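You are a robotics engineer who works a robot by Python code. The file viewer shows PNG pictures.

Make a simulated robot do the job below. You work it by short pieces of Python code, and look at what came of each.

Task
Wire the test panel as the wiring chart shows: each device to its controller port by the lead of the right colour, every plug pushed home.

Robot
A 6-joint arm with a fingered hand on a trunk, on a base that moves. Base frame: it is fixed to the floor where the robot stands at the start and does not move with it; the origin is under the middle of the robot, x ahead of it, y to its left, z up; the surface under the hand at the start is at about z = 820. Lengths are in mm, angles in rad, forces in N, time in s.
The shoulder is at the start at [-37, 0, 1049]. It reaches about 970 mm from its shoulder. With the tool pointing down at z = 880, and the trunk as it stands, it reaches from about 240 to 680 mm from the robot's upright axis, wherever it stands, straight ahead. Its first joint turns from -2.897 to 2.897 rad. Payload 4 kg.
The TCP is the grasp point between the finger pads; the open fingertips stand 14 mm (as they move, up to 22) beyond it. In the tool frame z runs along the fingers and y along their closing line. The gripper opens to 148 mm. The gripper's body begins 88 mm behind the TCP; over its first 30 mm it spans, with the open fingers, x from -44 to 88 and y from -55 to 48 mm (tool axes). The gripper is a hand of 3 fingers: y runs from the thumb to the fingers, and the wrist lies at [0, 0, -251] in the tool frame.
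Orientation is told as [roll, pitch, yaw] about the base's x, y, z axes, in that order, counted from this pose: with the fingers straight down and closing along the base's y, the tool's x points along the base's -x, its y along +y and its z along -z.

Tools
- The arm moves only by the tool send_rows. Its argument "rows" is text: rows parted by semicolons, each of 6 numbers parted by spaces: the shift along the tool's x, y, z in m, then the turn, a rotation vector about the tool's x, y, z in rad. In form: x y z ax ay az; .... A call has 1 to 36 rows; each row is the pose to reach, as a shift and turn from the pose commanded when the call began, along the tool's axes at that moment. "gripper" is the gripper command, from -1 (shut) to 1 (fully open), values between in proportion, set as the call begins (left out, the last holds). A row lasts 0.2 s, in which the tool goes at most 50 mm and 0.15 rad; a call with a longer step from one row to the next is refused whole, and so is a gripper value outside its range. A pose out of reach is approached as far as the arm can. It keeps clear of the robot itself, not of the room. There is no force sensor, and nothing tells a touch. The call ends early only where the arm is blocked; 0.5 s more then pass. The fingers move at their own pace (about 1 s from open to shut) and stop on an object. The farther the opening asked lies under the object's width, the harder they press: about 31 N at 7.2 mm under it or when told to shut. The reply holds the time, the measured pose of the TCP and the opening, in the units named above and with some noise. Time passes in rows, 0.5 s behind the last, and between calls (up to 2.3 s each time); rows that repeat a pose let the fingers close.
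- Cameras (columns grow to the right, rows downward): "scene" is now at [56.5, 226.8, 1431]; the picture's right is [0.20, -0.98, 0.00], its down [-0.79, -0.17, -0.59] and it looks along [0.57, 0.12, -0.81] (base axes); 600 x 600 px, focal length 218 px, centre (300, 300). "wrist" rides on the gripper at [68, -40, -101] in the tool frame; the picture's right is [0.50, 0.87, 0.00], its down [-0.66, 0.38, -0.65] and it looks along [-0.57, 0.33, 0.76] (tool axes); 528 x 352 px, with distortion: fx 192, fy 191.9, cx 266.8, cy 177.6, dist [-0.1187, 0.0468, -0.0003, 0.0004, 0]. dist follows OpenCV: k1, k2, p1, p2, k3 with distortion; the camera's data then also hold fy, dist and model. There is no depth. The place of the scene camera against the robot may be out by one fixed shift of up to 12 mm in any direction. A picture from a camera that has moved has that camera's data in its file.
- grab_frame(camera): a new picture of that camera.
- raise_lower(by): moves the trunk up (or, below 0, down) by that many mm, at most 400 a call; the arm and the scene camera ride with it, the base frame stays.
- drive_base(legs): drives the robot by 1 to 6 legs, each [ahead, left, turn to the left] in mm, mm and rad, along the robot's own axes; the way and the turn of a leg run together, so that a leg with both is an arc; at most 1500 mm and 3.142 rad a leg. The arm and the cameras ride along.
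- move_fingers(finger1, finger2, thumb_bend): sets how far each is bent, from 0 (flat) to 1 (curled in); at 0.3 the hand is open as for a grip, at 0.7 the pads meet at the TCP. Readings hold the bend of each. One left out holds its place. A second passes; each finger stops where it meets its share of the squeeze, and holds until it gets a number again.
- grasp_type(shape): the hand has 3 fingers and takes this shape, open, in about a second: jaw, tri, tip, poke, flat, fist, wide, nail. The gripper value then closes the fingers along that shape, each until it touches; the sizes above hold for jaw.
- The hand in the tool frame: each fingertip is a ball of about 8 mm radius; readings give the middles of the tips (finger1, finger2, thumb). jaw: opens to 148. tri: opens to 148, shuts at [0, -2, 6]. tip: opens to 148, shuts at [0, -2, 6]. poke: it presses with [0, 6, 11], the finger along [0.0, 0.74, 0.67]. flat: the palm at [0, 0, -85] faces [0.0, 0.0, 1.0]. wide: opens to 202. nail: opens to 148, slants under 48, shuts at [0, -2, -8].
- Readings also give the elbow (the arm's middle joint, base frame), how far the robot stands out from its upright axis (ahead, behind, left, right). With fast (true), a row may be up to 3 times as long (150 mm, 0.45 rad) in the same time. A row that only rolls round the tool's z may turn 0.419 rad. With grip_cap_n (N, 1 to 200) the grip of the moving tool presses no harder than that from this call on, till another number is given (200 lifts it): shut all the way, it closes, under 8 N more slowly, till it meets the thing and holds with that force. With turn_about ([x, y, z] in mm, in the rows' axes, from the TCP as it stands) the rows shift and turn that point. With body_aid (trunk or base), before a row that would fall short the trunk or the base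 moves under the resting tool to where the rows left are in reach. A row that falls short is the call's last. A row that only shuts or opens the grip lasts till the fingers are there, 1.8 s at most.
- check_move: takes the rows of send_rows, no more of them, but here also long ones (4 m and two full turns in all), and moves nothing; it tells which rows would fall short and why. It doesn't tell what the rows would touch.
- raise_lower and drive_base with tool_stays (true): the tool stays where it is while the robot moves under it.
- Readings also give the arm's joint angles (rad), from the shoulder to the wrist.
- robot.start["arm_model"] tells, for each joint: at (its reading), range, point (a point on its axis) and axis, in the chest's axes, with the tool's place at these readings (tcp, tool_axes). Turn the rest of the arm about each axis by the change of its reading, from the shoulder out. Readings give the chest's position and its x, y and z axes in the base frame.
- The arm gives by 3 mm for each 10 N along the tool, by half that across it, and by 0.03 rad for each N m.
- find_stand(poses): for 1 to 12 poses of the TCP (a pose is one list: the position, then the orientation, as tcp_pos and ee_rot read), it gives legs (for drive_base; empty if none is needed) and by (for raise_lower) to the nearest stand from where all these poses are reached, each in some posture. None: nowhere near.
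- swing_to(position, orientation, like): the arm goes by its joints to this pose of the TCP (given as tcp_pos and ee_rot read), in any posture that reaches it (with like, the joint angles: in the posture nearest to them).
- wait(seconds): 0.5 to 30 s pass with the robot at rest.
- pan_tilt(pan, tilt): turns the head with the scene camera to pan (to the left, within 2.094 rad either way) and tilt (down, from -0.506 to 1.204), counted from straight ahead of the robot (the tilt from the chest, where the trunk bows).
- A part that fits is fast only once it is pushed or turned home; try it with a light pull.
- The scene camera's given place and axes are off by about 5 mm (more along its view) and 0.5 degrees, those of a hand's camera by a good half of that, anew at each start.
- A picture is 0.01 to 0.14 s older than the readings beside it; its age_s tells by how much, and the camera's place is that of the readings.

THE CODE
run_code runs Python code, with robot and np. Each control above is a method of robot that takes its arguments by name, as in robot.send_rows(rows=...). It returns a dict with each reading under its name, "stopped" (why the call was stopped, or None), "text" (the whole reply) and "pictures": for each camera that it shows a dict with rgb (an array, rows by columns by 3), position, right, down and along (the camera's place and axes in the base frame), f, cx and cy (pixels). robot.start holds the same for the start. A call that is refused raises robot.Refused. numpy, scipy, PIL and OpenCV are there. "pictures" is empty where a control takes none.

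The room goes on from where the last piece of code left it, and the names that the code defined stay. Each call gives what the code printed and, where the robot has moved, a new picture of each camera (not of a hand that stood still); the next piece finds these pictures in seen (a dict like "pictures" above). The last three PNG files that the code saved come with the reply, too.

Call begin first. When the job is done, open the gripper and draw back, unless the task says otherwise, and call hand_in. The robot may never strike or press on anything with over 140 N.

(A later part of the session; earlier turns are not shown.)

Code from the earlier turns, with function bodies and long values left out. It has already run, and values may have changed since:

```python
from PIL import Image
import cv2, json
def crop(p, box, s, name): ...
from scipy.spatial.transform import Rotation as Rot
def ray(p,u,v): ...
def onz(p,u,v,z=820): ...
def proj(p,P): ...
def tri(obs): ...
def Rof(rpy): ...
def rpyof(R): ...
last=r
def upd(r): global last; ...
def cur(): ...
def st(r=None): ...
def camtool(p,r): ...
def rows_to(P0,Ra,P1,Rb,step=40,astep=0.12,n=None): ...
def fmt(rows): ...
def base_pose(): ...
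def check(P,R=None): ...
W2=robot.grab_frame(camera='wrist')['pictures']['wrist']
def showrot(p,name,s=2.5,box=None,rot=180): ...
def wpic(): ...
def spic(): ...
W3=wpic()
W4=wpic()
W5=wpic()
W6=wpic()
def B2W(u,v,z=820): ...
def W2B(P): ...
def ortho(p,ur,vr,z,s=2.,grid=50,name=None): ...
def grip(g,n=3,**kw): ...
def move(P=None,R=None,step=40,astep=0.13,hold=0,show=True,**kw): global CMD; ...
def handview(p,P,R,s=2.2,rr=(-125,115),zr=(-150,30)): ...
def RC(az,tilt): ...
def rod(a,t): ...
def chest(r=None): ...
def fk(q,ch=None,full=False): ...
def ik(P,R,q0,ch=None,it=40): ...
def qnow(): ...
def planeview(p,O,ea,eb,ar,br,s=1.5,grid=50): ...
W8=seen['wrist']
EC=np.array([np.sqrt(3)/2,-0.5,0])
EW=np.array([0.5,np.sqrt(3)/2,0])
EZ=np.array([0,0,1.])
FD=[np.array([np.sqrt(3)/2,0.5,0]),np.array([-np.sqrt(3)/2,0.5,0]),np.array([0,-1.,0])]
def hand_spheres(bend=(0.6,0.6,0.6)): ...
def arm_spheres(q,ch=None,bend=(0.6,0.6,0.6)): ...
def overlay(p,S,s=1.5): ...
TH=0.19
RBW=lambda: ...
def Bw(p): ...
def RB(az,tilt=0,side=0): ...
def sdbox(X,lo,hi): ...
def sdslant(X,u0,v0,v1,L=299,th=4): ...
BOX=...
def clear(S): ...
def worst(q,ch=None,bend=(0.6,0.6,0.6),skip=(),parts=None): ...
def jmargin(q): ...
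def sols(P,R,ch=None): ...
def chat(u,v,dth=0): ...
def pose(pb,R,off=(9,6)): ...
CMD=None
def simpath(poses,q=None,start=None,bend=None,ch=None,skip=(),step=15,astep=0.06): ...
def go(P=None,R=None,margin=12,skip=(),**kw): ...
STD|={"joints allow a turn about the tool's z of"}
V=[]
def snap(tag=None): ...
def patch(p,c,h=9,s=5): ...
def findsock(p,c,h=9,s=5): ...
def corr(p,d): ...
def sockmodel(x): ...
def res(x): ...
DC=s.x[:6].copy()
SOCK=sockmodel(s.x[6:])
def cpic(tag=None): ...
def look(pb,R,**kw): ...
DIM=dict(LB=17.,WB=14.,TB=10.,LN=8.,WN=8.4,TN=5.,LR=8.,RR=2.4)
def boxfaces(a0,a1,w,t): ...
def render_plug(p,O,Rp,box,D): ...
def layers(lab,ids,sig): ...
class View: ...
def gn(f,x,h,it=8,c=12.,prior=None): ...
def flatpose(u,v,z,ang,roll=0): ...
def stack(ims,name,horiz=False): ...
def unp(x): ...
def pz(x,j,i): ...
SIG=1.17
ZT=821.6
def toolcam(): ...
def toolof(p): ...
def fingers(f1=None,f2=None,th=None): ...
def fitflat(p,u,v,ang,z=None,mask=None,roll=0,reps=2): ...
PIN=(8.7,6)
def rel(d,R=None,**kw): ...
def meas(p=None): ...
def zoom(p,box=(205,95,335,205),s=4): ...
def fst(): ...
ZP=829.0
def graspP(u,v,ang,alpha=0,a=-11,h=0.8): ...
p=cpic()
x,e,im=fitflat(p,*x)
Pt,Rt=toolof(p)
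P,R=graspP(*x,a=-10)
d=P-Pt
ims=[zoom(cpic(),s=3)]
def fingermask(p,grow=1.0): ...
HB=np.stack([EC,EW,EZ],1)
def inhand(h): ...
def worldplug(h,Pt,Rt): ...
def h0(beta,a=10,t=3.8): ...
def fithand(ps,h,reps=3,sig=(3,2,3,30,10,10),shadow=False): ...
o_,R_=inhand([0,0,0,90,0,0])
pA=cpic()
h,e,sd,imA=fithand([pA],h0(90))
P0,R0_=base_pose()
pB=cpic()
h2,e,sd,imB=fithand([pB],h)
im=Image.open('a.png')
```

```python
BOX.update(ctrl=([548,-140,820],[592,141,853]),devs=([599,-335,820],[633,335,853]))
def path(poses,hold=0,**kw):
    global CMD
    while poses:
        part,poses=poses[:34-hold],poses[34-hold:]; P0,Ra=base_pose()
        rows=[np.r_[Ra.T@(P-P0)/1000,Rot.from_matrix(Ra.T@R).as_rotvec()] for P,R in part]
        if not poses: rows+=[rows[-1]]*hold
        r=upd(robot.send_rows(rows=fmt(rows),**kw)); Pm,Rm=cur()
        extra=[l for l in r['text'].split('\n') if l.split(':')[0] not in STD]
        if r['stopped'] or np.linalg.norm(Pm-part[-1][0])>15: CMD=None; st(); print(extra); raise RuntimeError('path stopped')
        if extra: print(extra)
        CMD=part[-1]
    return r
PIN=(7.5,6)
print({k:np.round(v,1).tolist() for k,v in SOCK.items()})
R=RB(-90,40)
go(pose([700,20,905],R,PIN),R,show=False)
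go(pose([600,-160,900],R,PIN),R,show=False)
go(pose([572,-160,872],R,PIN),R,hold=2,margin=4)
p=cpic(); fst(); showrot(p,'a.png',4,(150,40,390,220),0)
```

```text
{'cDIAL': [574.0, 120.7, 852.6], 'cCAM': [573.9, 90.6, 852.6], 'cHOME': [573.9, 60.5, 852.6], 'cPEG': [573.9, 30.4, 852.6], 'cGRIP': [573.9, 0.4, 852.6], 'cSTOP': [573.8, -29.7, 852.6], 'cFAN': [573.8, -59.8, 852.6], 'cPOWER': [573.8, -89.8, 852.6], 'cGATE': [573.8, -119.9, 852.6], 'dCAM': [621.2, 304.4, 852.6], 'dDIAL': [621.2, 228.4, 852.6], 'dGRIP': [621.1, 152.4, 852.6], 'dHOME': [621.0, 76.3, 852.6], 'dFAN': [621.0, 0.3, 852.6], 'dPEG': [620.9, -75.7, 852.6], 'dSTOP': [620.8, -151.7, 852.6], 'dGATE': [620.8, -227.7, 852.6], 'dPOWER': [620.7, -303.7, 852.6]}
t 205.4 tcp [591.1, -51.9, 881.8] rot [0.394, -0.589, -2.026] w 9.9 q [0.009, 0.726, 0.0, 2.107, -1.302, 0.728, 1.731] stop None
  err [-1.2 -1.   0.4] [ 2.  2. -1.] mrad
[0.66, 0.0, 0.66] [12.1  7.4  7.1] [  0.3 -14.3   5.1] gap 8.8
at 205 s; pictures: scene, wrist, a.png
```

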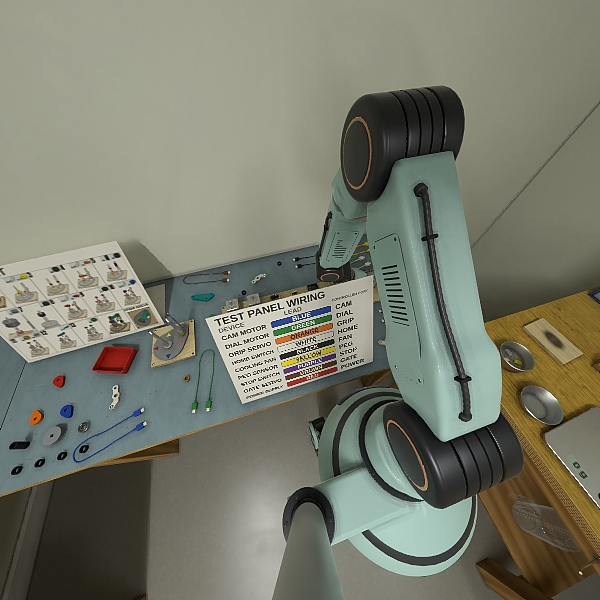

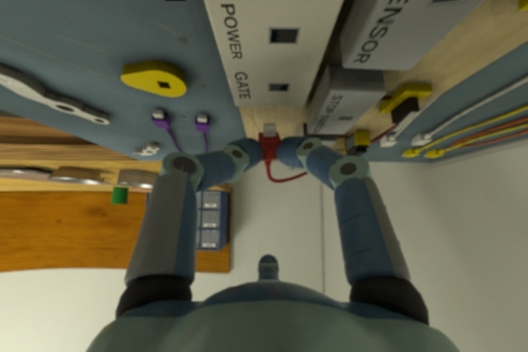

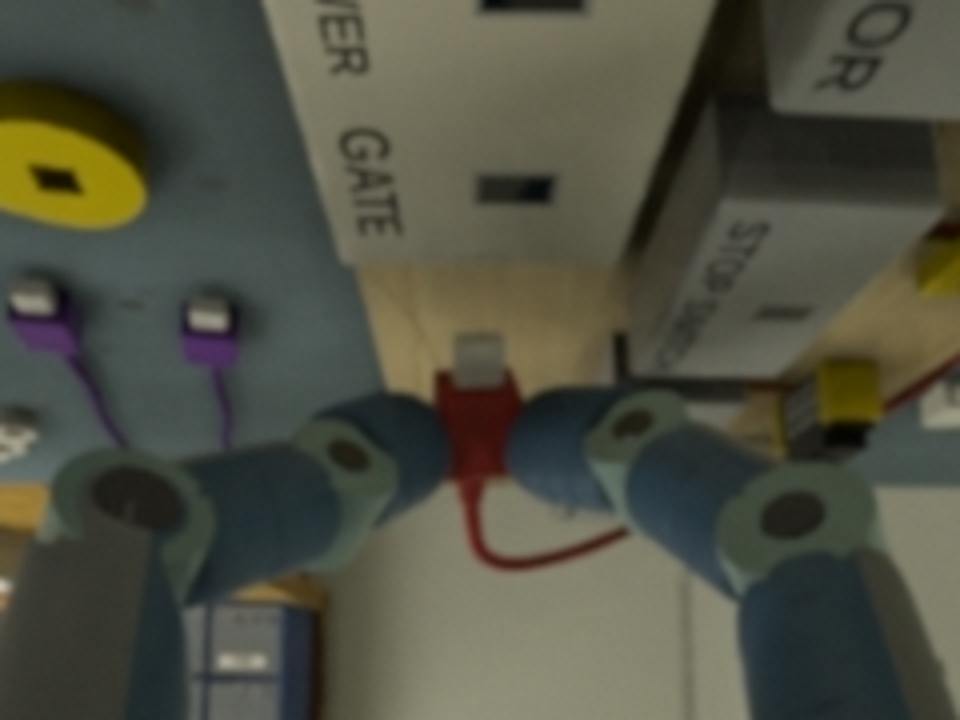

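```python
p=cpic(); Pt,Rt=toolof(p); BIAS=(Pt+np.array(last['tcp_pos']))/2-CMD[0]; print(BIAS)
def pivpose(u,vf,dv,gam,tilt,L=18.1,t=2.3,dz=4.0,back=0):
    g=np.radians(gam); f=L*np.sin(g)-t*np.cos(g); d=L*np.cos(g)+t*np.sin(g)
    R=RB(-90*dv,tilt); return pose([u,vf-dv*(f+back),852.6-dz+d],R,PIN)-BIAS,R
ims=[]
path([pivpose(572,-139.9,1,50,40,back=3,dz=dz) for dz in (-4,-2,0,2,4)],hold=1); ims.append(zoom(cpic(),(230,95,310,185),4))
for gs in ([50,47,44,41,38,35],[32,29,26,23,20],[17,14,11,8,5,2,0]):
    path([pivpose(572,-139.9,1,g,40) for g in gs],hold=1); p=cpic(); ims.append(zoom(p,(230,95,310,185),4)); print(W2B(meas(p)[0]-CMD[0]-BIAS)); fst()
stack(ims,'a.png',True)
```

```text
[-1.9 -1.4  0.8]
[ 0.5 -0.9 -0.2]
[0.66, 0.0, 0.66] [12.1  7.4  7.1] [  0.3 -14.3   5.1] gap 8.8
[ 0.5 -0.5 -0.4]
[0.68, 0.0, 0.67] [11.9  6.   5.3] [ -0.2 -13.3   6.3] gap 6.8
[ 0.3 -0.1 -0.3]
[0.67, 0.0, 0.67] [11.2  6.5  6.1] [ -0.6 -14.1   6.2] gap 7.7
at 211 s; pictures: scene, wrist, a.png
```

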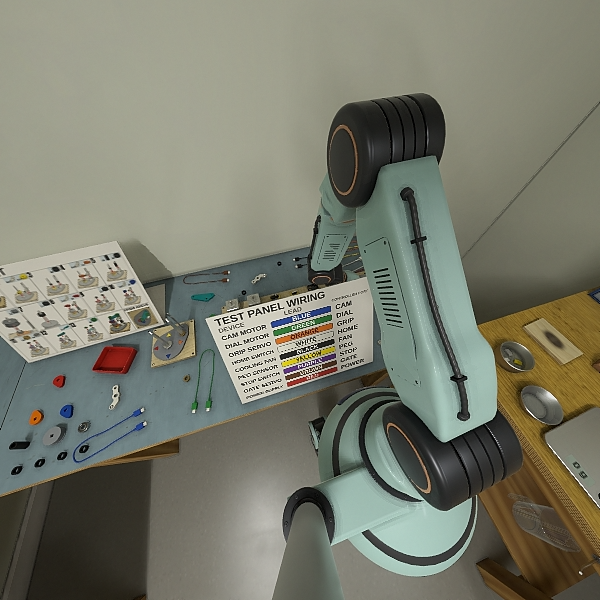

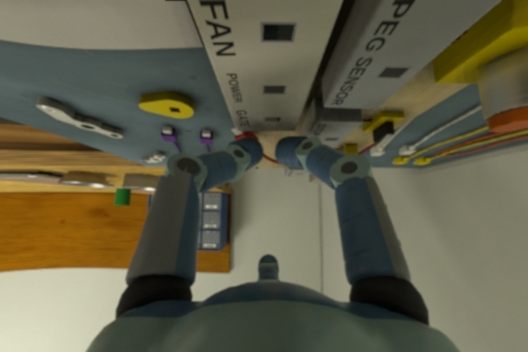

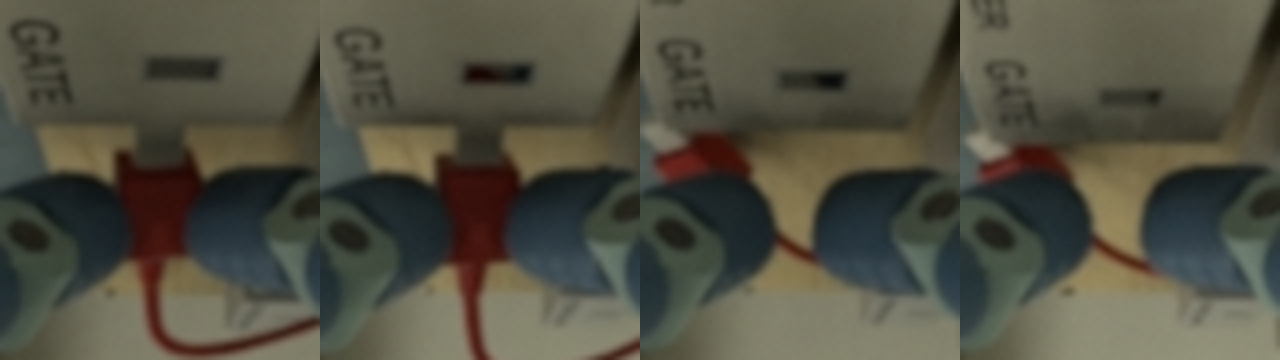

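```python
rel([0,0,30],step=15,show=False)
fingers(0.55,0.3,0.55)
p=look([620,-170,960],RB(-90,-15))
ortho(p,(470,880),(-330,130),826,2.2,grid=50,name='a.png');
```

```text
at 215 s; pictures: scene, wrist, a.png
```

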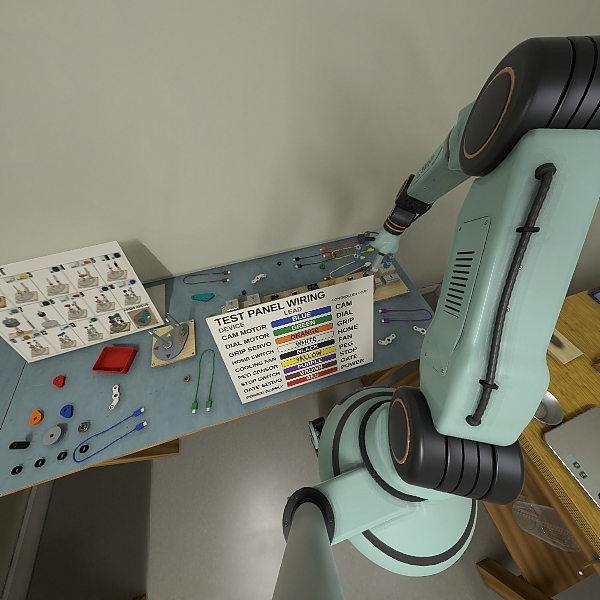

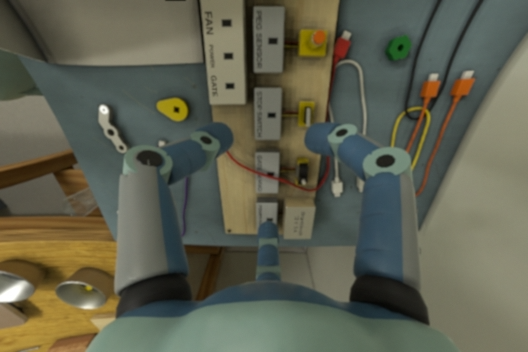

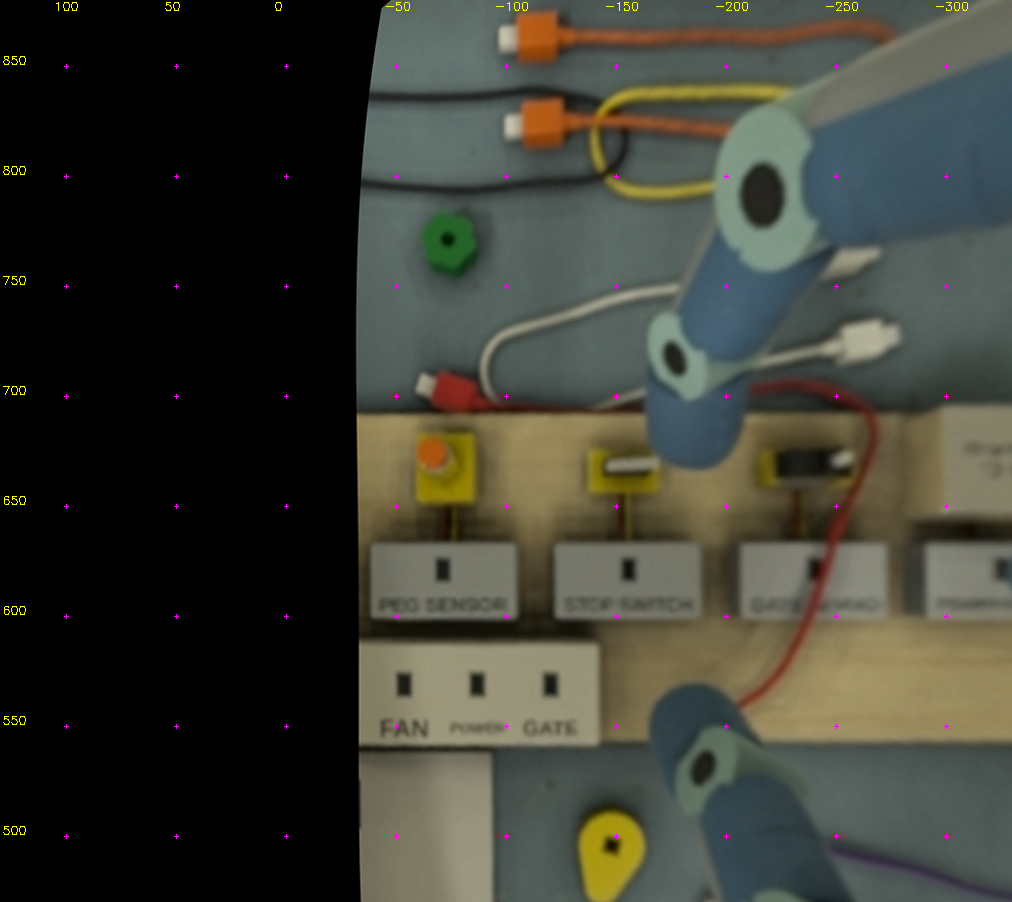

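```python
near=V[-3]
p=look([600,-230,930],RB(-90,-20))
a=ortho(p,(470,720),(-330,-100),832,3.2,grid=20)
pn=corr([v for v in V if abs(v['r']['t']-205.4)<0.3][0],DC)
b=ortho(pn,(562,586),(-130,-80),852.6,16,grid=2)
stack([a,np.ascontiguousarray(b.transpose(1,0,2))],'a.png',True)
```

```text
at 216 s; pictures: scene, wrist, a.png
```

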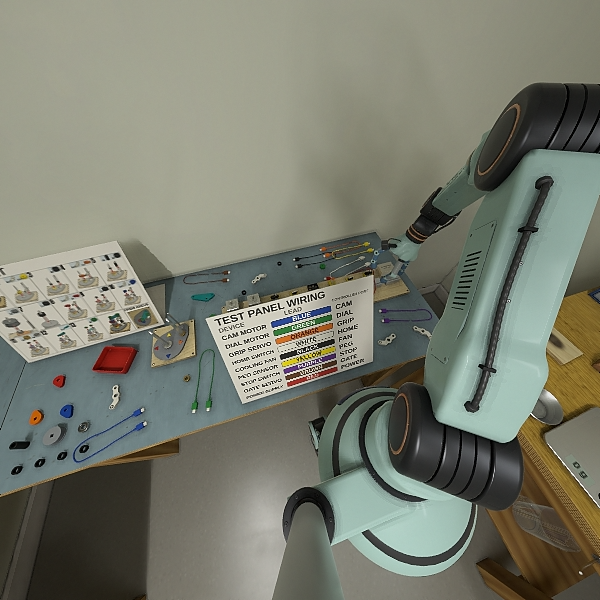

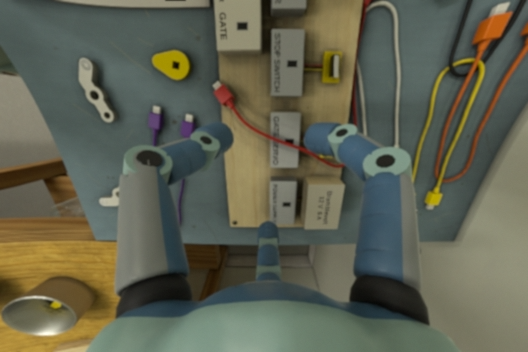

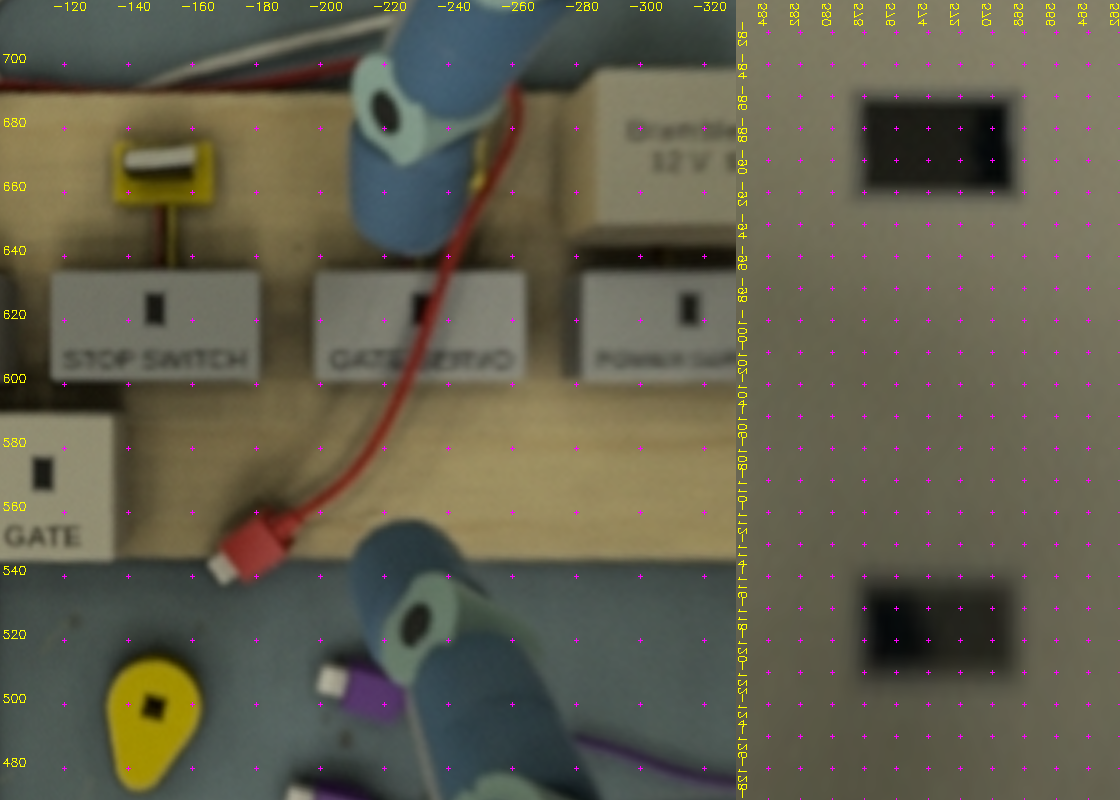

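```python
pA=p
pB=look([570,-215,900],RB(-60,10))
def pose6(x):
    return Bw(x[:3]),(Rot.from_rotvec([0,0,TH])*Rot.from_euler('ZYX',x[3:6],degrees=True)).as_matrix()
def fit6(ps,x,sig=(10,10,5,30,20,40),reps=3,masks=None):
    xp=np.array(x,float);x=xp.copy(); masks=masks or [fingermask(p) for p in ps]
    for rep in range(reps):
        vs=[View(p,*pose6(x),mask=m,band=5 if rep==0 else 3) for p,m in zip(ps,masks)]
        x,e,H=gn(lambda x:np.concatenate([v.res(*pose6(x),DIM,SIG) for v in vs]),x,[.3,.3,.3,1.5,1.5,2],prior=(xp,15/np.array(sig,float)))
    return x,e,[v.show(*pose6(x),sig=SIG) for v in vs]
for r0 in (0,40,-40,90):
    x,e,ims=fit6([pA,pB],[546,-173,838,130,0,r0]); print(x,e)
    if r0==0 or e<best[1]: best=(x,e,ims)
stack(best[2],'a.png',True)
```

```text
[ 547.1 -173.6  836.3  126.9   20.3    4.2] 8.313755436484351
[ 547.3 -173.7  835.5  127.8   18.2   53.8] 9.128929339596981
[ 547.1 -173.8  835.2  127.1   16.   -47.7] 8.991668592555145
[ 547.3 -173.7  835.1  127.8   14.6   54.1] 9.139731553314379
at 218 s; pictures: scene, wrist, a.png
```

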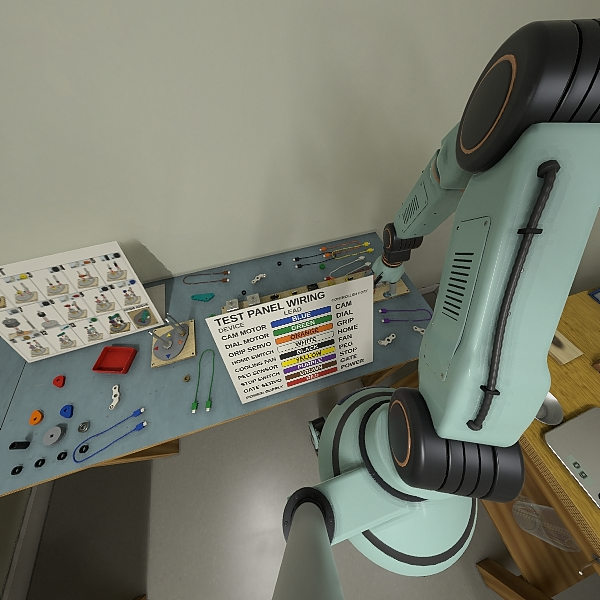

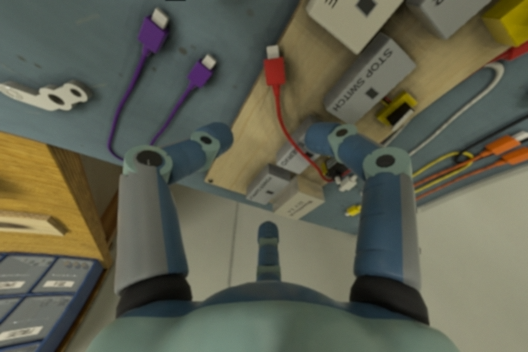

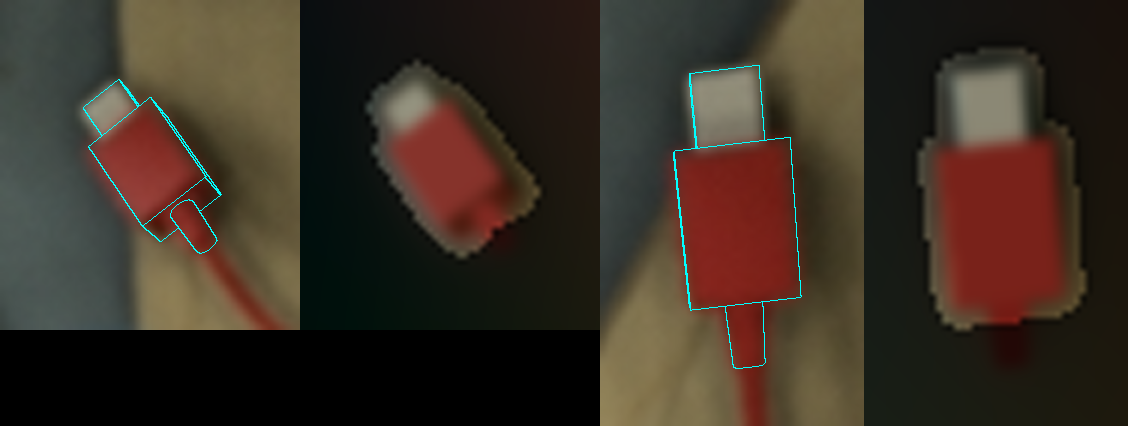

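```python
xA=best[0]
def pinchpoint(x,a=-10):
    O,Rp=pose6(x); return W2B(O+Rp[:,0]*a)
print(pinchpoint(xA))
fingers(0.615,0.0,0.615)
R=RB(xA[3]-180,10); pp=pinchpoint(xA); pp[2]=max(pp[2],840.3)
go(pose(pp+[0,0,22],R,PIN)-BIAS,R,hold=2,margin=5)
pC=cpic(); x,e,ims=fit6([pC],xA,sig=(3,3,0.3,5,3,3)); print(x,e)
pp=pinchpoint(x); pp[2]=max(pp[2],840.3); Pt,Rt=toolof(pC); d=pose(pp,Rt,PIN)-Pt; print(d)
rel(d,step=8,hold=2); ims=[zoom(cpic(),(230,95,310,185),4)]
for b in (0.64,0.655,0.67,0.69):
    fingers(b,None,b); upd(robot.wait(seconds=0.5)); fst(); ims.append(zoom(cpic(),(230,95,310,185),4))
stack(ims,'a.png',True)
```

```text
[ 552.7 -181.1  839.8]
t 220.1 tcp [581.1, -78.0, 867.6] rot [0.085, -0.149, -1.271] w 27.8 q [0.386, 0.611, 0.0, 2.162, -0.4, 0.168, -0.11] stop None
  err [-2.5 -1.7 -1.1] [ 1.  3. -4.] mrad
[ 549.  -175.8  835.9  126.7   25.9    7.2] 5.4316642797907555
[  1.4  -0.7 -21.2]
t 221.6 tcp [581.9, -76.9, 848.8] rot [0.087, -0.147, -1.271] w 27.8 q [0.386, 0.667, 0.0, 2.147, -0.494, 0.129, -0.014] stop None
  err [-3.1  0.2  1.3] [ 4.  2. -4.] mrad
[0.68, 0.0, 0.64] [8.6 8.5 6.2] [  0.2 -18.    5.8] gap 11.8
[0.64, 0.0, 0.64] [15.1 11.5  6.1] [  0.1 -17.    5.4] gap 16.2
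[0.67, 0.0, 0.67] [16.9  2.6  5.1] [  0.2 -13.3   5.6] gap 7.1
[0.69, 0.0, 0.69] [7.4 5.  6.1] [  0.5 -10.1   5.5] gap 0.6
at 230 s; pictures: scene, wrist, a.png
```

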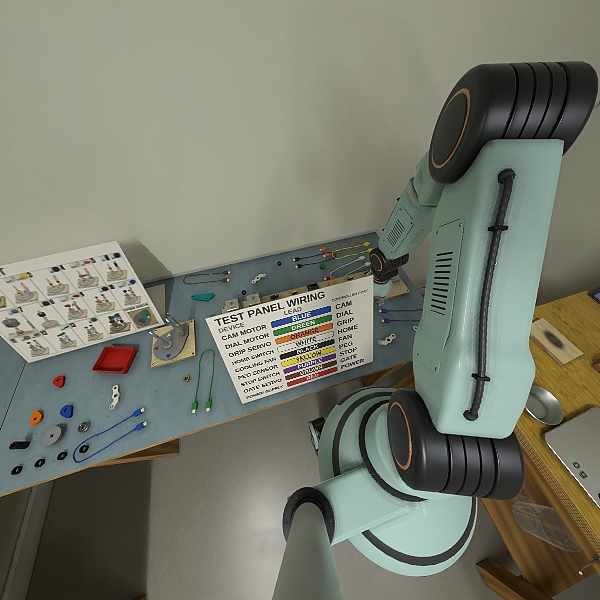

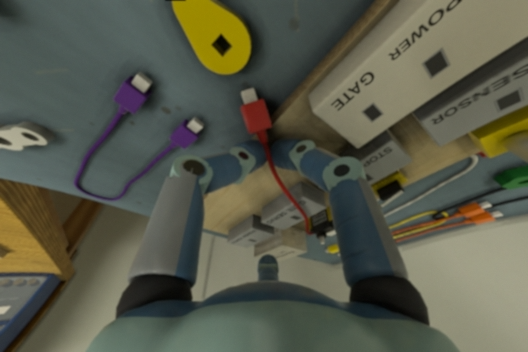

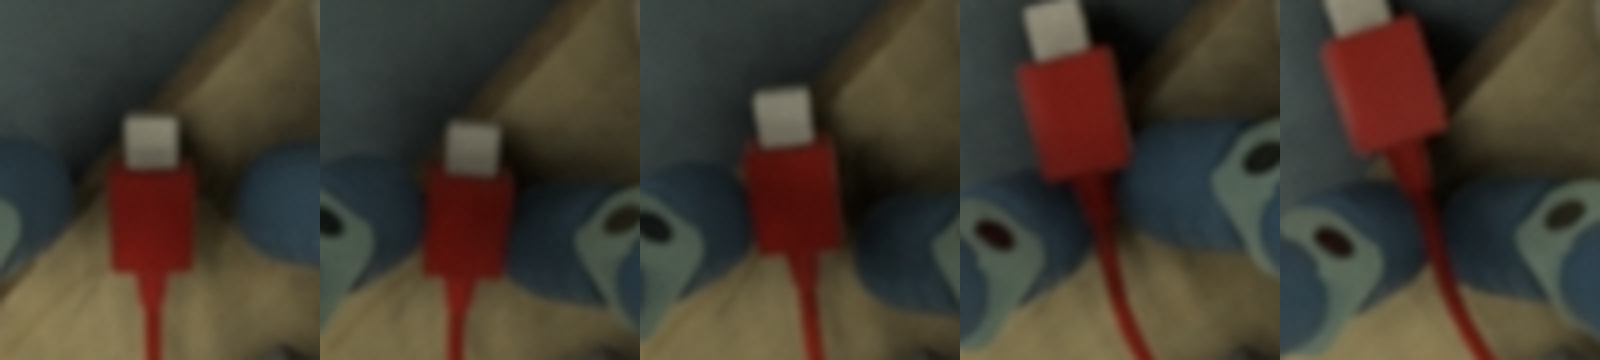

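```python
fingers(0.58,None,0.58); upd(robot.wait(seconds=0.5))
rel([0,0,60],step=15,show=False)
def pol(f,k): 
    f=np.array(f[k]); d=FD[k]; return '(r%5.1f l%5.1f z%5.1f)'%(f@d,f@np.cross(EZ,d),f[2])
def fpol(tag=''): f=last['fingertips']; print(tag,last['t'],last['bend'],pol(f,0),pol(f,1),pol(f,2))
for b in (0.615,0.64,0.655,0.67,0.69,0.615,0.67):
    fingers(b,None,b); fpol(b)
    for i in range(2): upd(robot.wait(seconds=0.5)); fpol('    ')
```

```text
0.615 233.8 [0.61, 0.0, 0.62] (r 25.8 l -0.6 z  5.6) (r112.5 l  0.7 z-14.2) (r 24.4 l  0.1 z  5.8)
     234.3 [0.61, 0.0, 0.62] (r 25.8 l -0.6 z  5.6) (r112.5 l  0.7 z-14.2) (r 23.6 l  0.4 z  6.9)
     234.8 [0.61, 0.0, 0.62] (r 25.8 l -0.6 z  5.6) (r112.5 l  0.7 z-14.2) (r 23.6 l  0.4 z  6.9)
0.64 235.7 [0.64, 0.0, 0.64] (r 19.1 l  0.1 z  5.4) (r112.5 l  0.7 z-14.2) (r 20.0 l -0.4 z  6.0)
     236.2 [0.64, 0.0, 0.64] (r 19.1 l  0.1 z  5.4) (r112.5 l  0.7 z-14.2) (r 20.0 l -0.4 z  6.0)
     236.7 [0.64, 0.0, 0.64] (r 19.1 l  0.1 z  5.4) (r112.5 l  0.7 z-14.2) (r 20.0 l -0.4 z  6.0)
0.655 237.6 [0.65, 0.0, 0.65] (r 17.1 l  0.3 z  5.8) (r112.5 l  0.7 z-14.2) (r 18.1 l -0.3 z  6.4)
     238.1 [0.65, 0.0, 0.65] (r 17.1 l  0.3 z  5.8) (r112.5 l  0.7 z-14.2) (r 18.1 l -0.3 z  6.4)
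     238.6 [0.65, 0.0, 0.65] (r 17.1 l  0.3 z  5.8) (r112.5 l  0.7 z-14.2) (r 18.1 l -0.3 z  6.4)
0.67 239.5 [0.67, 0.0, 0.67] (r 14.3 l  0.3 z  5.9) (r112.5 l  0.7 z-14.2) (r 14.9 l -0.1 z  6.2)
     240.0 [0.67, 0.0, 0.67] (r 14.3 l  0.3 z  5.9) (r112.5 l  0.7 z-14.2) (r 14.9 l -0.1 z  6.2)
     240.5 [0.67, 0.0, 0.67] (r 14.3 l  0.3 z  5.9) (r112.5 l  0.7 z-14.2) (r 14.9 l -0.1 z  6.2)
0.69 241.4 [0.69, 0.0, 0.69] (r 10.3 l -0.1 z  6.1) (r112.5 l  0.7 z-14.2) (r  9.7 l -0.5 z  5.9)
     241.9 [0.69, 0.0, 0.69] (r 10.3 l -0.1 z  6.1) (r112.5 l  0.7 z-14.2) (r  9.7 l -0.5 z  5.9)
     242.4 [0.69, 0.0, 0.69] (r 10.3 l -0.1 z  6.1) (r112.5 l  0.7 z-14.2) (r  9.7 l -0.5 z  5.9)
0.615 243.3 [0.61, 0.0, 0.61] (r 24.0 l -0.2 z  6.1) (r112.5 l  0.7 z-14.2) (r 23.2 l -0.4 z  6.7)
     243.8 [0.61, 0.0, 0.61] (r 24.0 l -0.2 z  6.1) (r112.5 l  0.7 z-14.2) (r 23.2 l -0.4 z  6.7)
     244.3 [0.61, 0.0, 0.61] (r 24.0 l -0.2 z  6.1) (r112.5 l  0.7 z-14.2) (r 23.2 l -0.4 z  6.7)
0.67 245.2 [0.67, 0.0, 0.67] (r 14.6 l -0.8 z  5.5) (r112.5 l  0.7 z-14.2) (r 14.2 l  0.3 z  6.2)
     245.7 [0.67, 0.0, 0.67] (r 14.6 l -0.8 z  5.5) (r112.5 l  0.7 z-14.2) (r 14.2 l  0.3 z  6.2)
     246.2 [0.67, 0.0, 0.67] (r 14.6 l -0.8 z  5.5) (r112.5 l  0.7 z-14.2) (r 14.2 l  0.3 z  6.2)
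at 246 s; pictures: scene, wrist
```

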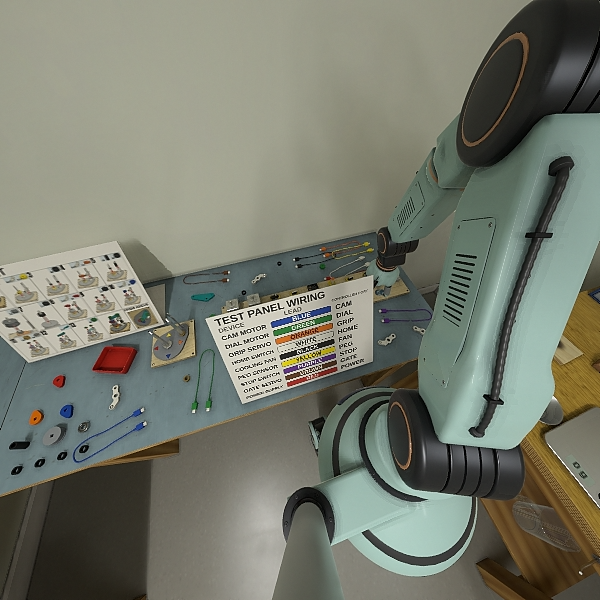

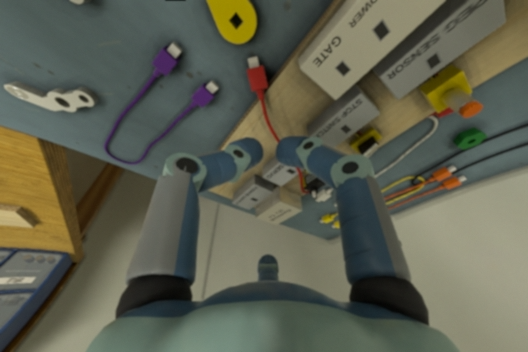

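```python
fingers(0.55,None,0.55)
pA=look([565,-200,895],RB(-60,10)); pB=look([575,-195,915],RB(-90,-25))
a=ortho(pA,(490,600),(-230,-120),832,5,grid=10);b=ortho(pB,(490,600),(-230,-120),832,5,grid=10)
stack([a,b],'a.png',True)
```

```text
at 250 s; pictures: scene, wrist, a.png
```

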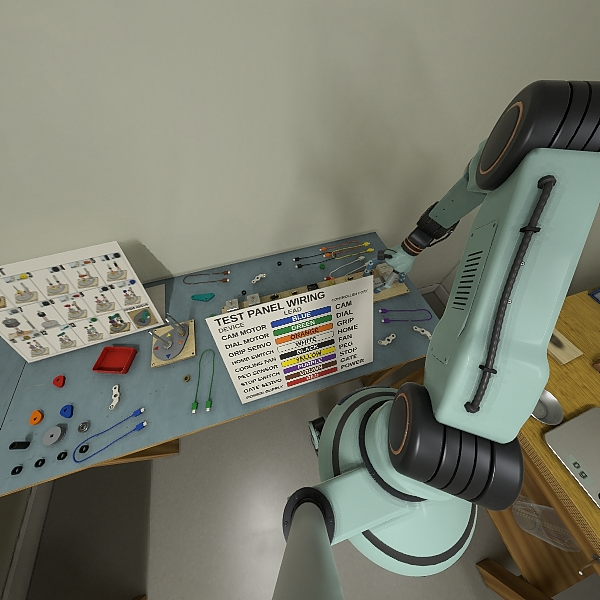

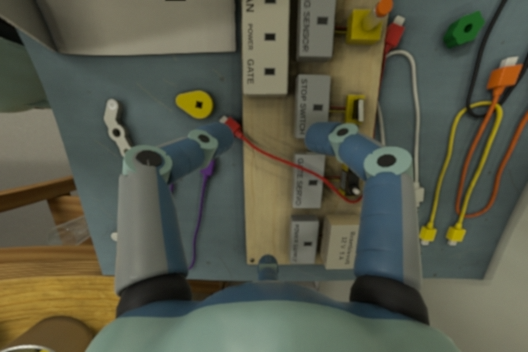

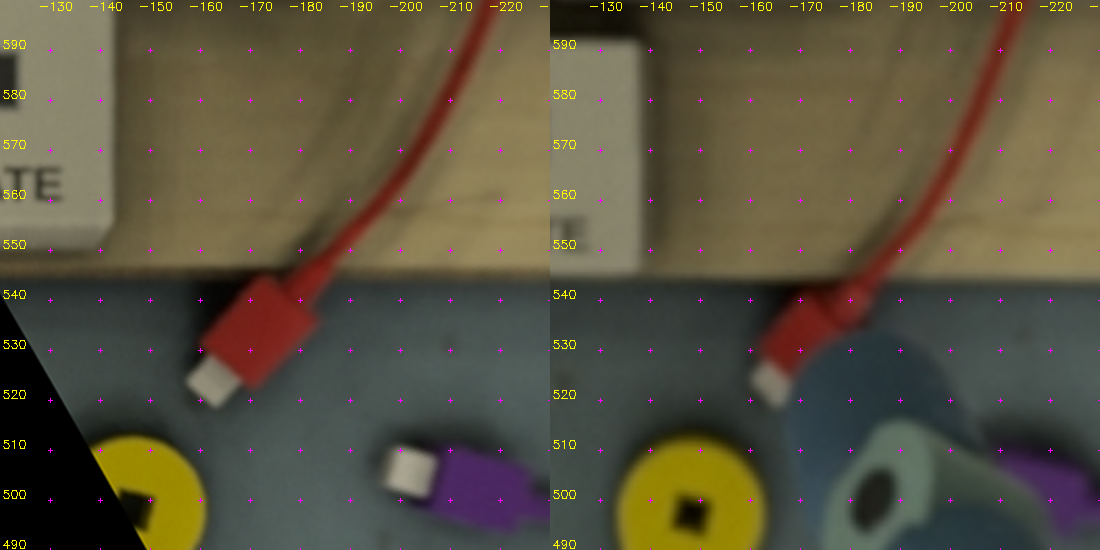

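```python
CV=[corr(p,DC) for p in V]+[corr(p,DC) for p in (W2,W3,W4,W5,W6,W8)]
def sweep(ur,vr,zr,maxd=330,views=None,s=1.5):
    c=Bw([np.mean(ur),np.mean(vr),np.mean(zr)]); good=[]
    for p in views or CV:
        q=proj(p,Bw([ur[0],vr[0],np.mean(zr)]));q2=proj(p,Bw([ur[1],vr[1],np.mean(zr)]));d=c-p['position']
        if np.linalg.norm(d)<maxd and d@p['along']>30 and -d[2]/np.linalg.norm(d)>0.55 and all(5<a[0]<523 and 3<a[1]<260 for a in (q,q2)): good.append(p)
    zs=np.arange(*zr,1.); pairs={}
    for z in zs:
        I=[ortho(p,ur,vr,z,s,grid=0).astype(float) for p in good]; I=[(i-i.mean((0,1)))/(i.std()+1e-6) for i in I]; I=[i/np.linalg.norm(i) for i in I]
        for i in range(len(I)):
            for j in range(i):
                di,dj=[(c-g['position'])/(c-g['position'])[2] for g in (good[i],good[j])]
                if np.linalg.norm(di-dj)>0.35: pairs.setdefault((i,j),[]).append((I[i]*I[j]).sum())
    o=sorted([(round(max(v),2),float(zs[np.argmax(v)])) for v in pairs.values()],reverse=True)[:7]
    return [(float(a),b) for a,b in o]
print('screw R',sweep((548,562),(-348,-334),(824,846)))
print('board edge',sweep((535,560),(-290,-250),(820,846)))
print('psu',sweep((652,684),(-325,-285),(850,885)))
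print('motor',sweep((650,686),(210,246),(855,900),maxd=560))
print('fan',sweep((645,690),(-24,24),(832,865)))
print('yellow cam',sweep((480,515),(-165,-130),(818,840)))
print('servo',sweep((656,678),(135,170),(835,875)))
print('peg',sweep((652,682),(-90,-62),(835,885)))
```

```text
screw R [(0.98, 835.0), (0.97, 833.0), (0.95, 834.0), (0.94, 836.0), (0.94, 833.0), (0.93, 837.0), (0.91, 835.0)]
board edge [(1.0, 839.0), (0.99, 840.0), (0.99, 835.0), (0.99, 834.0), (0.99, 828.0), (0.97, 837.0), (0.96, 835.0)]
psu [(0.94, 868.0), (0.91, 874.0), (0.9, 863.0), (0.89, 863.0), (0.81, 869.0), (0.17, 859.0), (0.11, 861.0)]
motor [(0.8, 872.0), (0.77, 876.0), (0.63, 855.0), (0.51, 872.0), (0.42, 872.0)]
fan [(0.94, 837.0), (0.91, 845.0), (0.91, 843.0), (0.9, 839.0), (0.9, 835.0), (0.89, 847.0), (0.88, 848.0)]
yellow cam [(0.95, 830.0), (0.95, 829.0), (0.94, 826.0), (0.93, 830.0), (0.93, 828.0), (0.93, 828.0), (0.92, 830.0)]
servo [(0.99, 835.0), (0.96, 835.0), (0.96, 835.0), (0.96, 835.0), (0.96, 835.0), (0.96, 835.0), (0.95, 835.0)]
peg [(0.81, 847.0), (0.69, 847.0), (0.58, 846.0), (0.57, 846.0), (0.56, 849.0), (0.52, 849.0), (0.5, 846.0)]
at 250 s; pictures: none, as the robot has not moved
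```

```python
BOX.update(board=([544,-357,820],[691,357,835]),motors=([645,205,820],[692,328,895]),psu=([644,-336,820],[692,-272,870]))
x,e,im=fitflat(pA,504,-207,78); print(x,e)
x,e,im=fitflat(corr(V[-9],DC) if False else pA,*x)
def approach(x,alpha=0,a=-10,h=0.8,hover=20,f2=0.0,op=0.625):
    P,R=graspP(*x,alpha=alpha,a=a,h=h)
    go(P+[0,0,60]-BIAS,R,show=False); fingers(op,f2,op)
    go(P+[0,0,hover]-BIAS,R,hold=2,margin=4,show=False)
    p=cpic(); x2,e,im=fitflat(p,*x,mask=fingermask(p)); Pt,Rt=toolof(p); P,R=graspP(*x2,alpha=alpha,a=a,h=h)
    d=P-Pt; d[2]=P[2]-(Pt[2]+last['tcp_pos'][2])/2; print(x2,round(e,1),d)
    rel(d,step=8,hold=2,show=False); print('z above target',meas()[0][2]-P[2]); return x2
ZB=(230,95,310,185)
xP=approach(x,alpha=-12); ims=[zoom(cpic(),ZB,3)]
for b in (0.65,0.665,0.68,0.695):
    fingers(b,None,b); upd(robot.wait(seconds=0.5)); fpol(b); ims.append(zoom(cpic(),ZB,3))
rel([0,0,8],step=4,hold=2,show=False); fpol(); ims.append(zoom(cpic(),ZB,3))
stack(ims,'a.png',True)
```

```text
[ 504.7 -208.5   74.5] 4.840579878258486
[ 504.3 -207.7   75.1] 4.8 [  0.    0.  -19.2]
z above target 0.8081726069727893
0.65 256.3 [0.65, 0.0, 0.65] (r 16.9 l  0.9 z  6.4) (r112.5 l  0.7 z-14.2) (r 16.9 l -0.9 z  5.5)
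0.665 258.4 [0.66, 0.0, 0.66] (r 15.3 l -0.7 z  5.8) (r112.5 l  0.7 z-14.2) (r 16.1 l  1.1 z  5.7)
0.68 259.9 [0.66, 0.0, 0.68] (r 13.4 l  6.6 z  8.4) (r112.5 l  0.7 z-14.2) (r 11.4 l -0.1 z  5.8)
0.695 261.6 [0.64, 0.0, 0.68] (r 18.0 l -5.2 z  7.7) (r112.5 l  0.7 z-14.2) (r 10.5 l  0.1 z  5.5)
 262.9 [0.74, 0.0, 0.74] (r -0.2 l-20.3 z  0.3) (r112.5 l  0.7 z-14.2) (r -0.2 l  0.5 z -0.5)
at 263 s; pictures: scene, wrist, a.png
```

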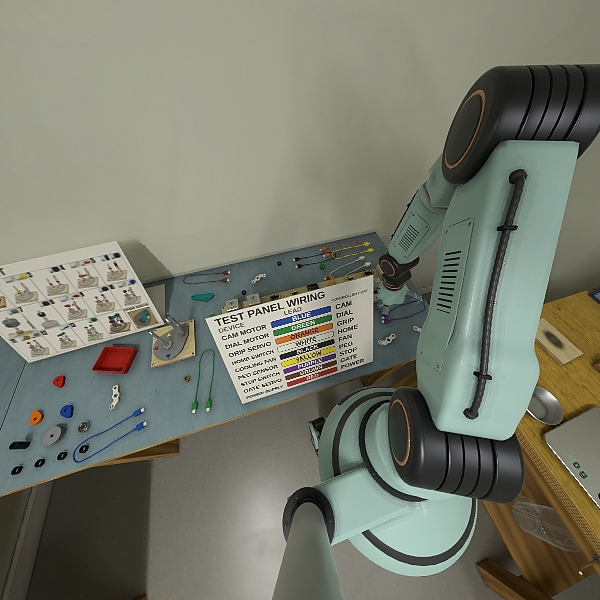

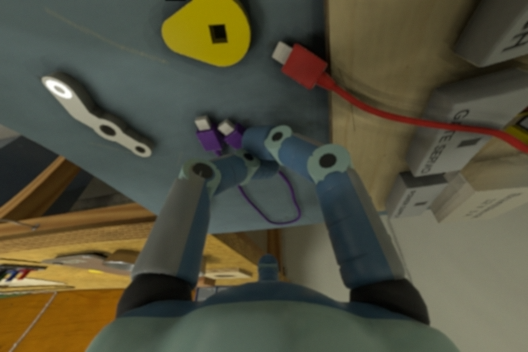

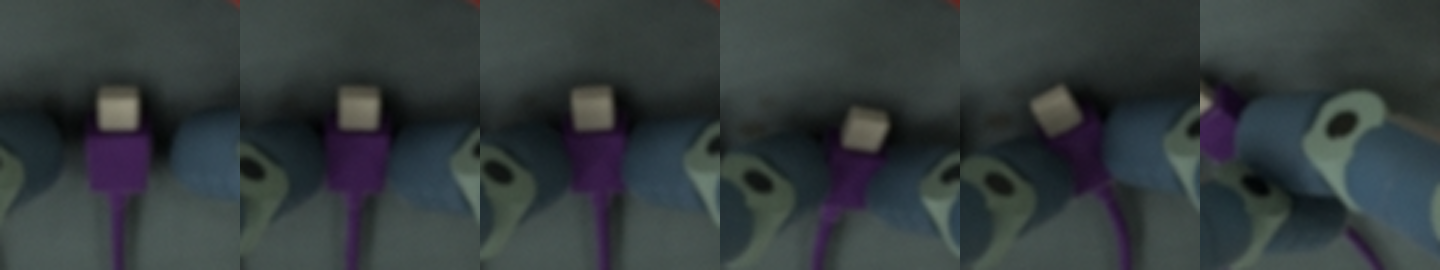

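```python
fingers(0.62,None,0.62); upd(robot.wait(seconds=1)); fpol()
rel([0,0,40],step=15,show=False); fingers(0.5,None,0.5)
pA=look([500,-225,885],RB(-100,5)); fpol()
ortho(pA,(420,570),(-300,-120),ZT+6,4.5,grid=10,name='a.png');
```

```text
265.2 [0.62, 0.0, 0.64] (r 21.1 l -0.4 z  5.2) (r112.5 l  0.7 z-14.2) (r 19.5 l  0.9 z  6.3)
 268.3 [0.5, 0.0, 0.43] (r 44.3 l  0.1 z  5.4) (r112.5 l  0.7 z-14.2) (r 44.8 l -0.5 z  4.7)
at 268 s; pictures: scene, wrist, a.png
```

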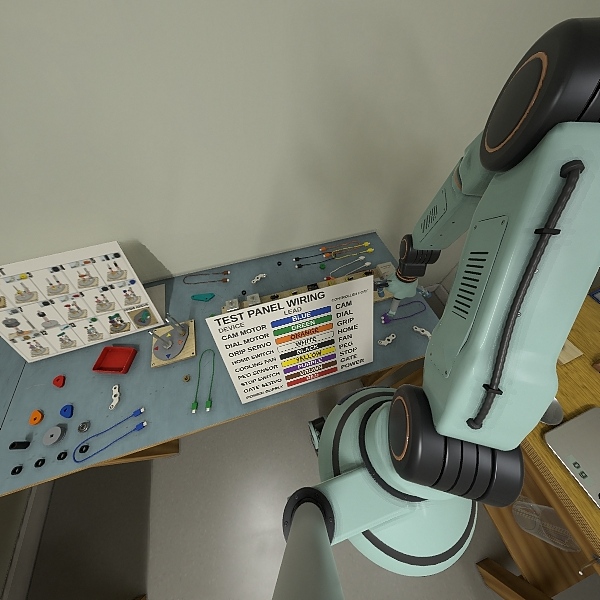

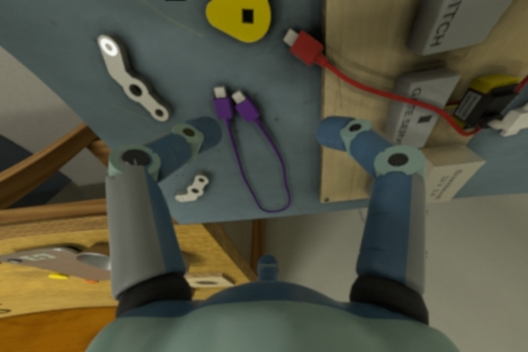

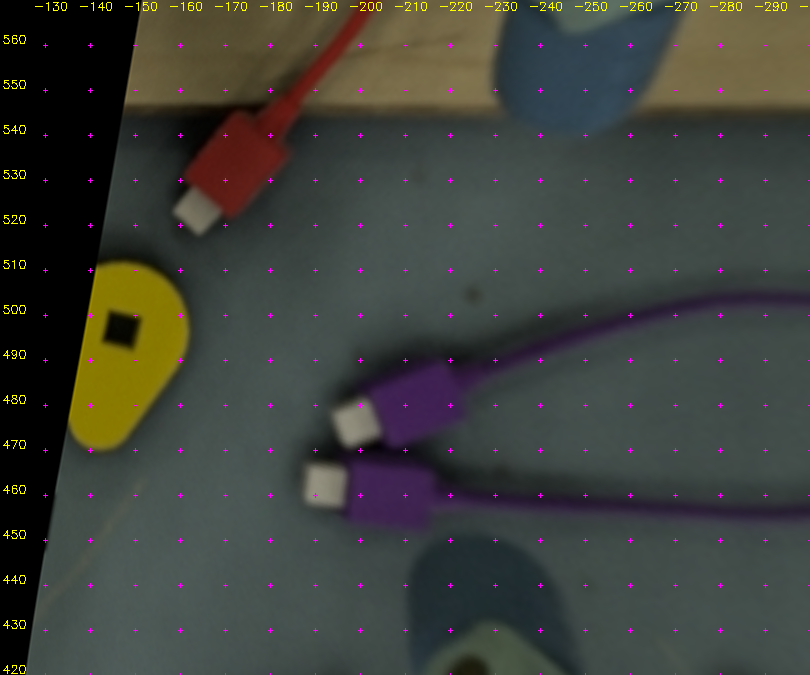

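```python
go(Bw([560,-230,960]),RB(-90,-20),show=False)
for sh in ('jaw','tri','tip','nail'):
    upd(robot.grasp_type(shape=sh))
    fingers(0.62,0.3,0.62); upd(robot.wait(seconds=0.5)); fpol(sh+' .62')
    fingers(0.74,None,0.74)
    for i in range(3): upd(robot.wait(seconds=0.6)); fpol('   .74')
upd(robot.grasp_type(shape='nail')); grip(-0.7,6); fpol('nail grip'); fingers(None,0.3,None); upd(robot.wait(seconds=0.6)); fpol('f2 open')
fingers(None,0.66,None); upd(robot.wait(seconds=0.6)); fpol('f2 .66')
```

```text
jaw .62 272.2 [0.62, 0.29, 0.62] (r 22.9 l -0.6 z  5.5) (r 83.1 l  1.1 z  6.5) (r 21.6 l  0.2 z  5.1)
   .74 273.6 [0.7, 0.29, 0.71] (r  8.5 l  1.5 z  3.1) (r 83.1 l  1.1 z  6.5) (r  4.4 l  0.2 z  3.4)
   .74 274.2 [0.7, 0.29, 0.71] (r  8.5 l  1.5 z  3.1) (r 83.1 l  1.1 z  6.5) (r  4.4 l  0.2 z  3.4)
   .74 274.8 [0.7, 0.29, 0.71] (r  8.5 l  1.5 z  3.1) (r 83.1 l  1.1 z  6.5) (r  4.4 l  0.2 z  3.4)
tri .62 277.6 [0.62, 0.29, 0.62] (r 24.1 l  1.1 z  6.0) (r 83.1 l  1.1 z  6.5) (r 22.2 l -0.2 z  6.0)
   .74 279.1 [0.7, 0.29, 0.72] (r  8.8 l  0.9 z  4.4) (r 83.1 l  1.1 z  6.5) (r  4.3 l  0.3 z  4.3)
   .74 279.7 [0.7, 0.29, 0.72] (r  8.8 l  0.9 z  4.4) (r 83.1 l  1.1 z  6.5) (r  4.3 l  0.3 z  4.3)
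   .74 280.3 [0.7, 0.29, 0.72] (r  8.8 l  0.9 z  4.4) (r 83.1 l  1.1 z  6.5) (r  4.3 l  0.3 z  4.3)
tip .62 283.1 [0.62, 0.29, 0.62] (r 23.9 l  0.3 z  5.6) (r 83.1 l  1.1 z  6.5) (r 22.9 l -0.2 z  5.5)
   .74 284.6 [0.7, 0.29, 0.72] (r  8.2 l  1.4 z  3.7) (r 83.1 l  1.1 z  6.5) (r  4.1 l  0.1 z  3.0)
   .74 285.2 [0.7, 0.29, 0.72] (r  8.2 l  1.4 z  3.7) (r 83.1 l  1.1 z  6.5) (r  4.1 l  0.1 z  3.0)
   .74 285.8 [0.7, 0.29, 0.72] (r  8.2 l  1.4 z  3.7) (r 83.1 l  1.1 z  6.5) (r  4.1 l  0.1 z  3.0)
nail .62 288.6 [0.62, 0.29, 0.62] (r 22.5 l  0.1 z  6.3) (r 83.1 l  1.1 z  6.5) (r 23.1 l -0.1 z  6.3)
   .74 290.1 [0.7, 0.29, 0.72] (r  8.2 l  0.1 z  4.2) (r 83.1 l  1.1 z  6.5) (r  4.5 l -0.6 z  4.3)
   .74 290.7 [0.7, 0.29, 0.72] (r  8.2 l  0.1 z  4.2) (r 83.1 l  1.1 z  6.5) (r  4.5 l -0.6 z  4.3)
   .74 291.3 [0.7, 0.29, 0.72] (r  8.2 l  0.1 z  4.2) (r 83.1 l  1.1 z  6.5) (r  4.5 l -0.6 z  4.3)
nail grip 296.1 [0.7, 0.7, 0.57] (r 18.2 l -0.1 z -7.9) (r 18.5 l -0.1 z -8.8) (r 19.5 l  0.4 z -8.3)
f2 open 298.0 [0.7, 0.36, 0.56] (r 18.2 l -0.1 z -7.9) (r 70.5 l  1.0 z  7.1) (r 19.5 l  0.4 z -8.3)
f2 .66 299.6 [0.7, 0.66, 0.57] (r 18.2 l -0.1 z -7.9) (r 14.6 l  0.1 z  5.4) (r 19.5 l  0.4 z -8.3)
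at 300 s; pictures: scene, wrist
```

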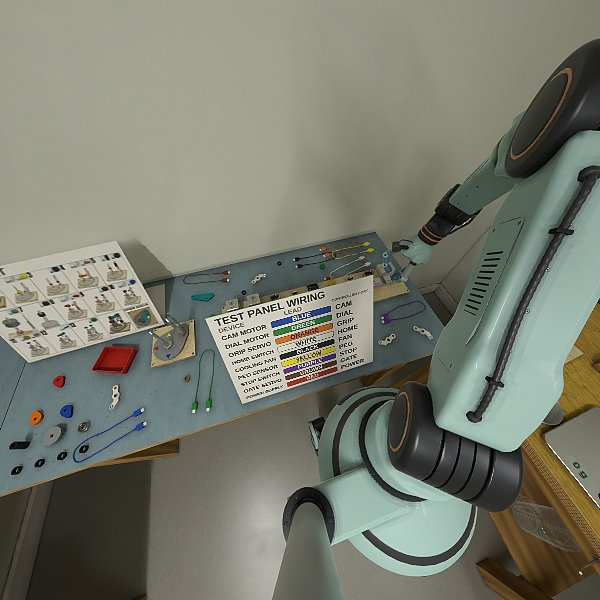

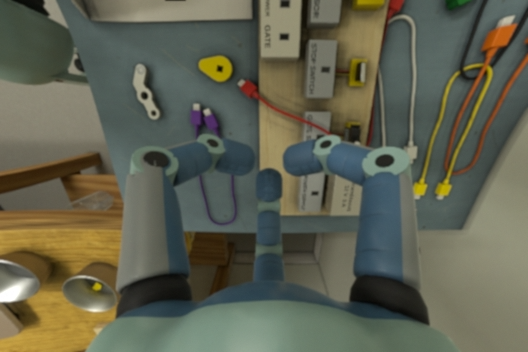

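```python
upd(robot.grasp_type(shape='jaw')); fingers(0.4,0.2,0.4)
look([700,-220,980],RB(-90,-25))
pA=look([740,-200,960],RB(-90,-30))
pB=look([750,-20,960],RB(-90,-30))
stack([ortho(pA,(640,900),(-400,-40),ZT+5,2.6,grid=20),ortho(pB,(640,900),(-220,140),ZT+5,2.6,grid=20)],'a.png',True)
```

```text
at 306 s; pictures: scene, wrist, a.png
```

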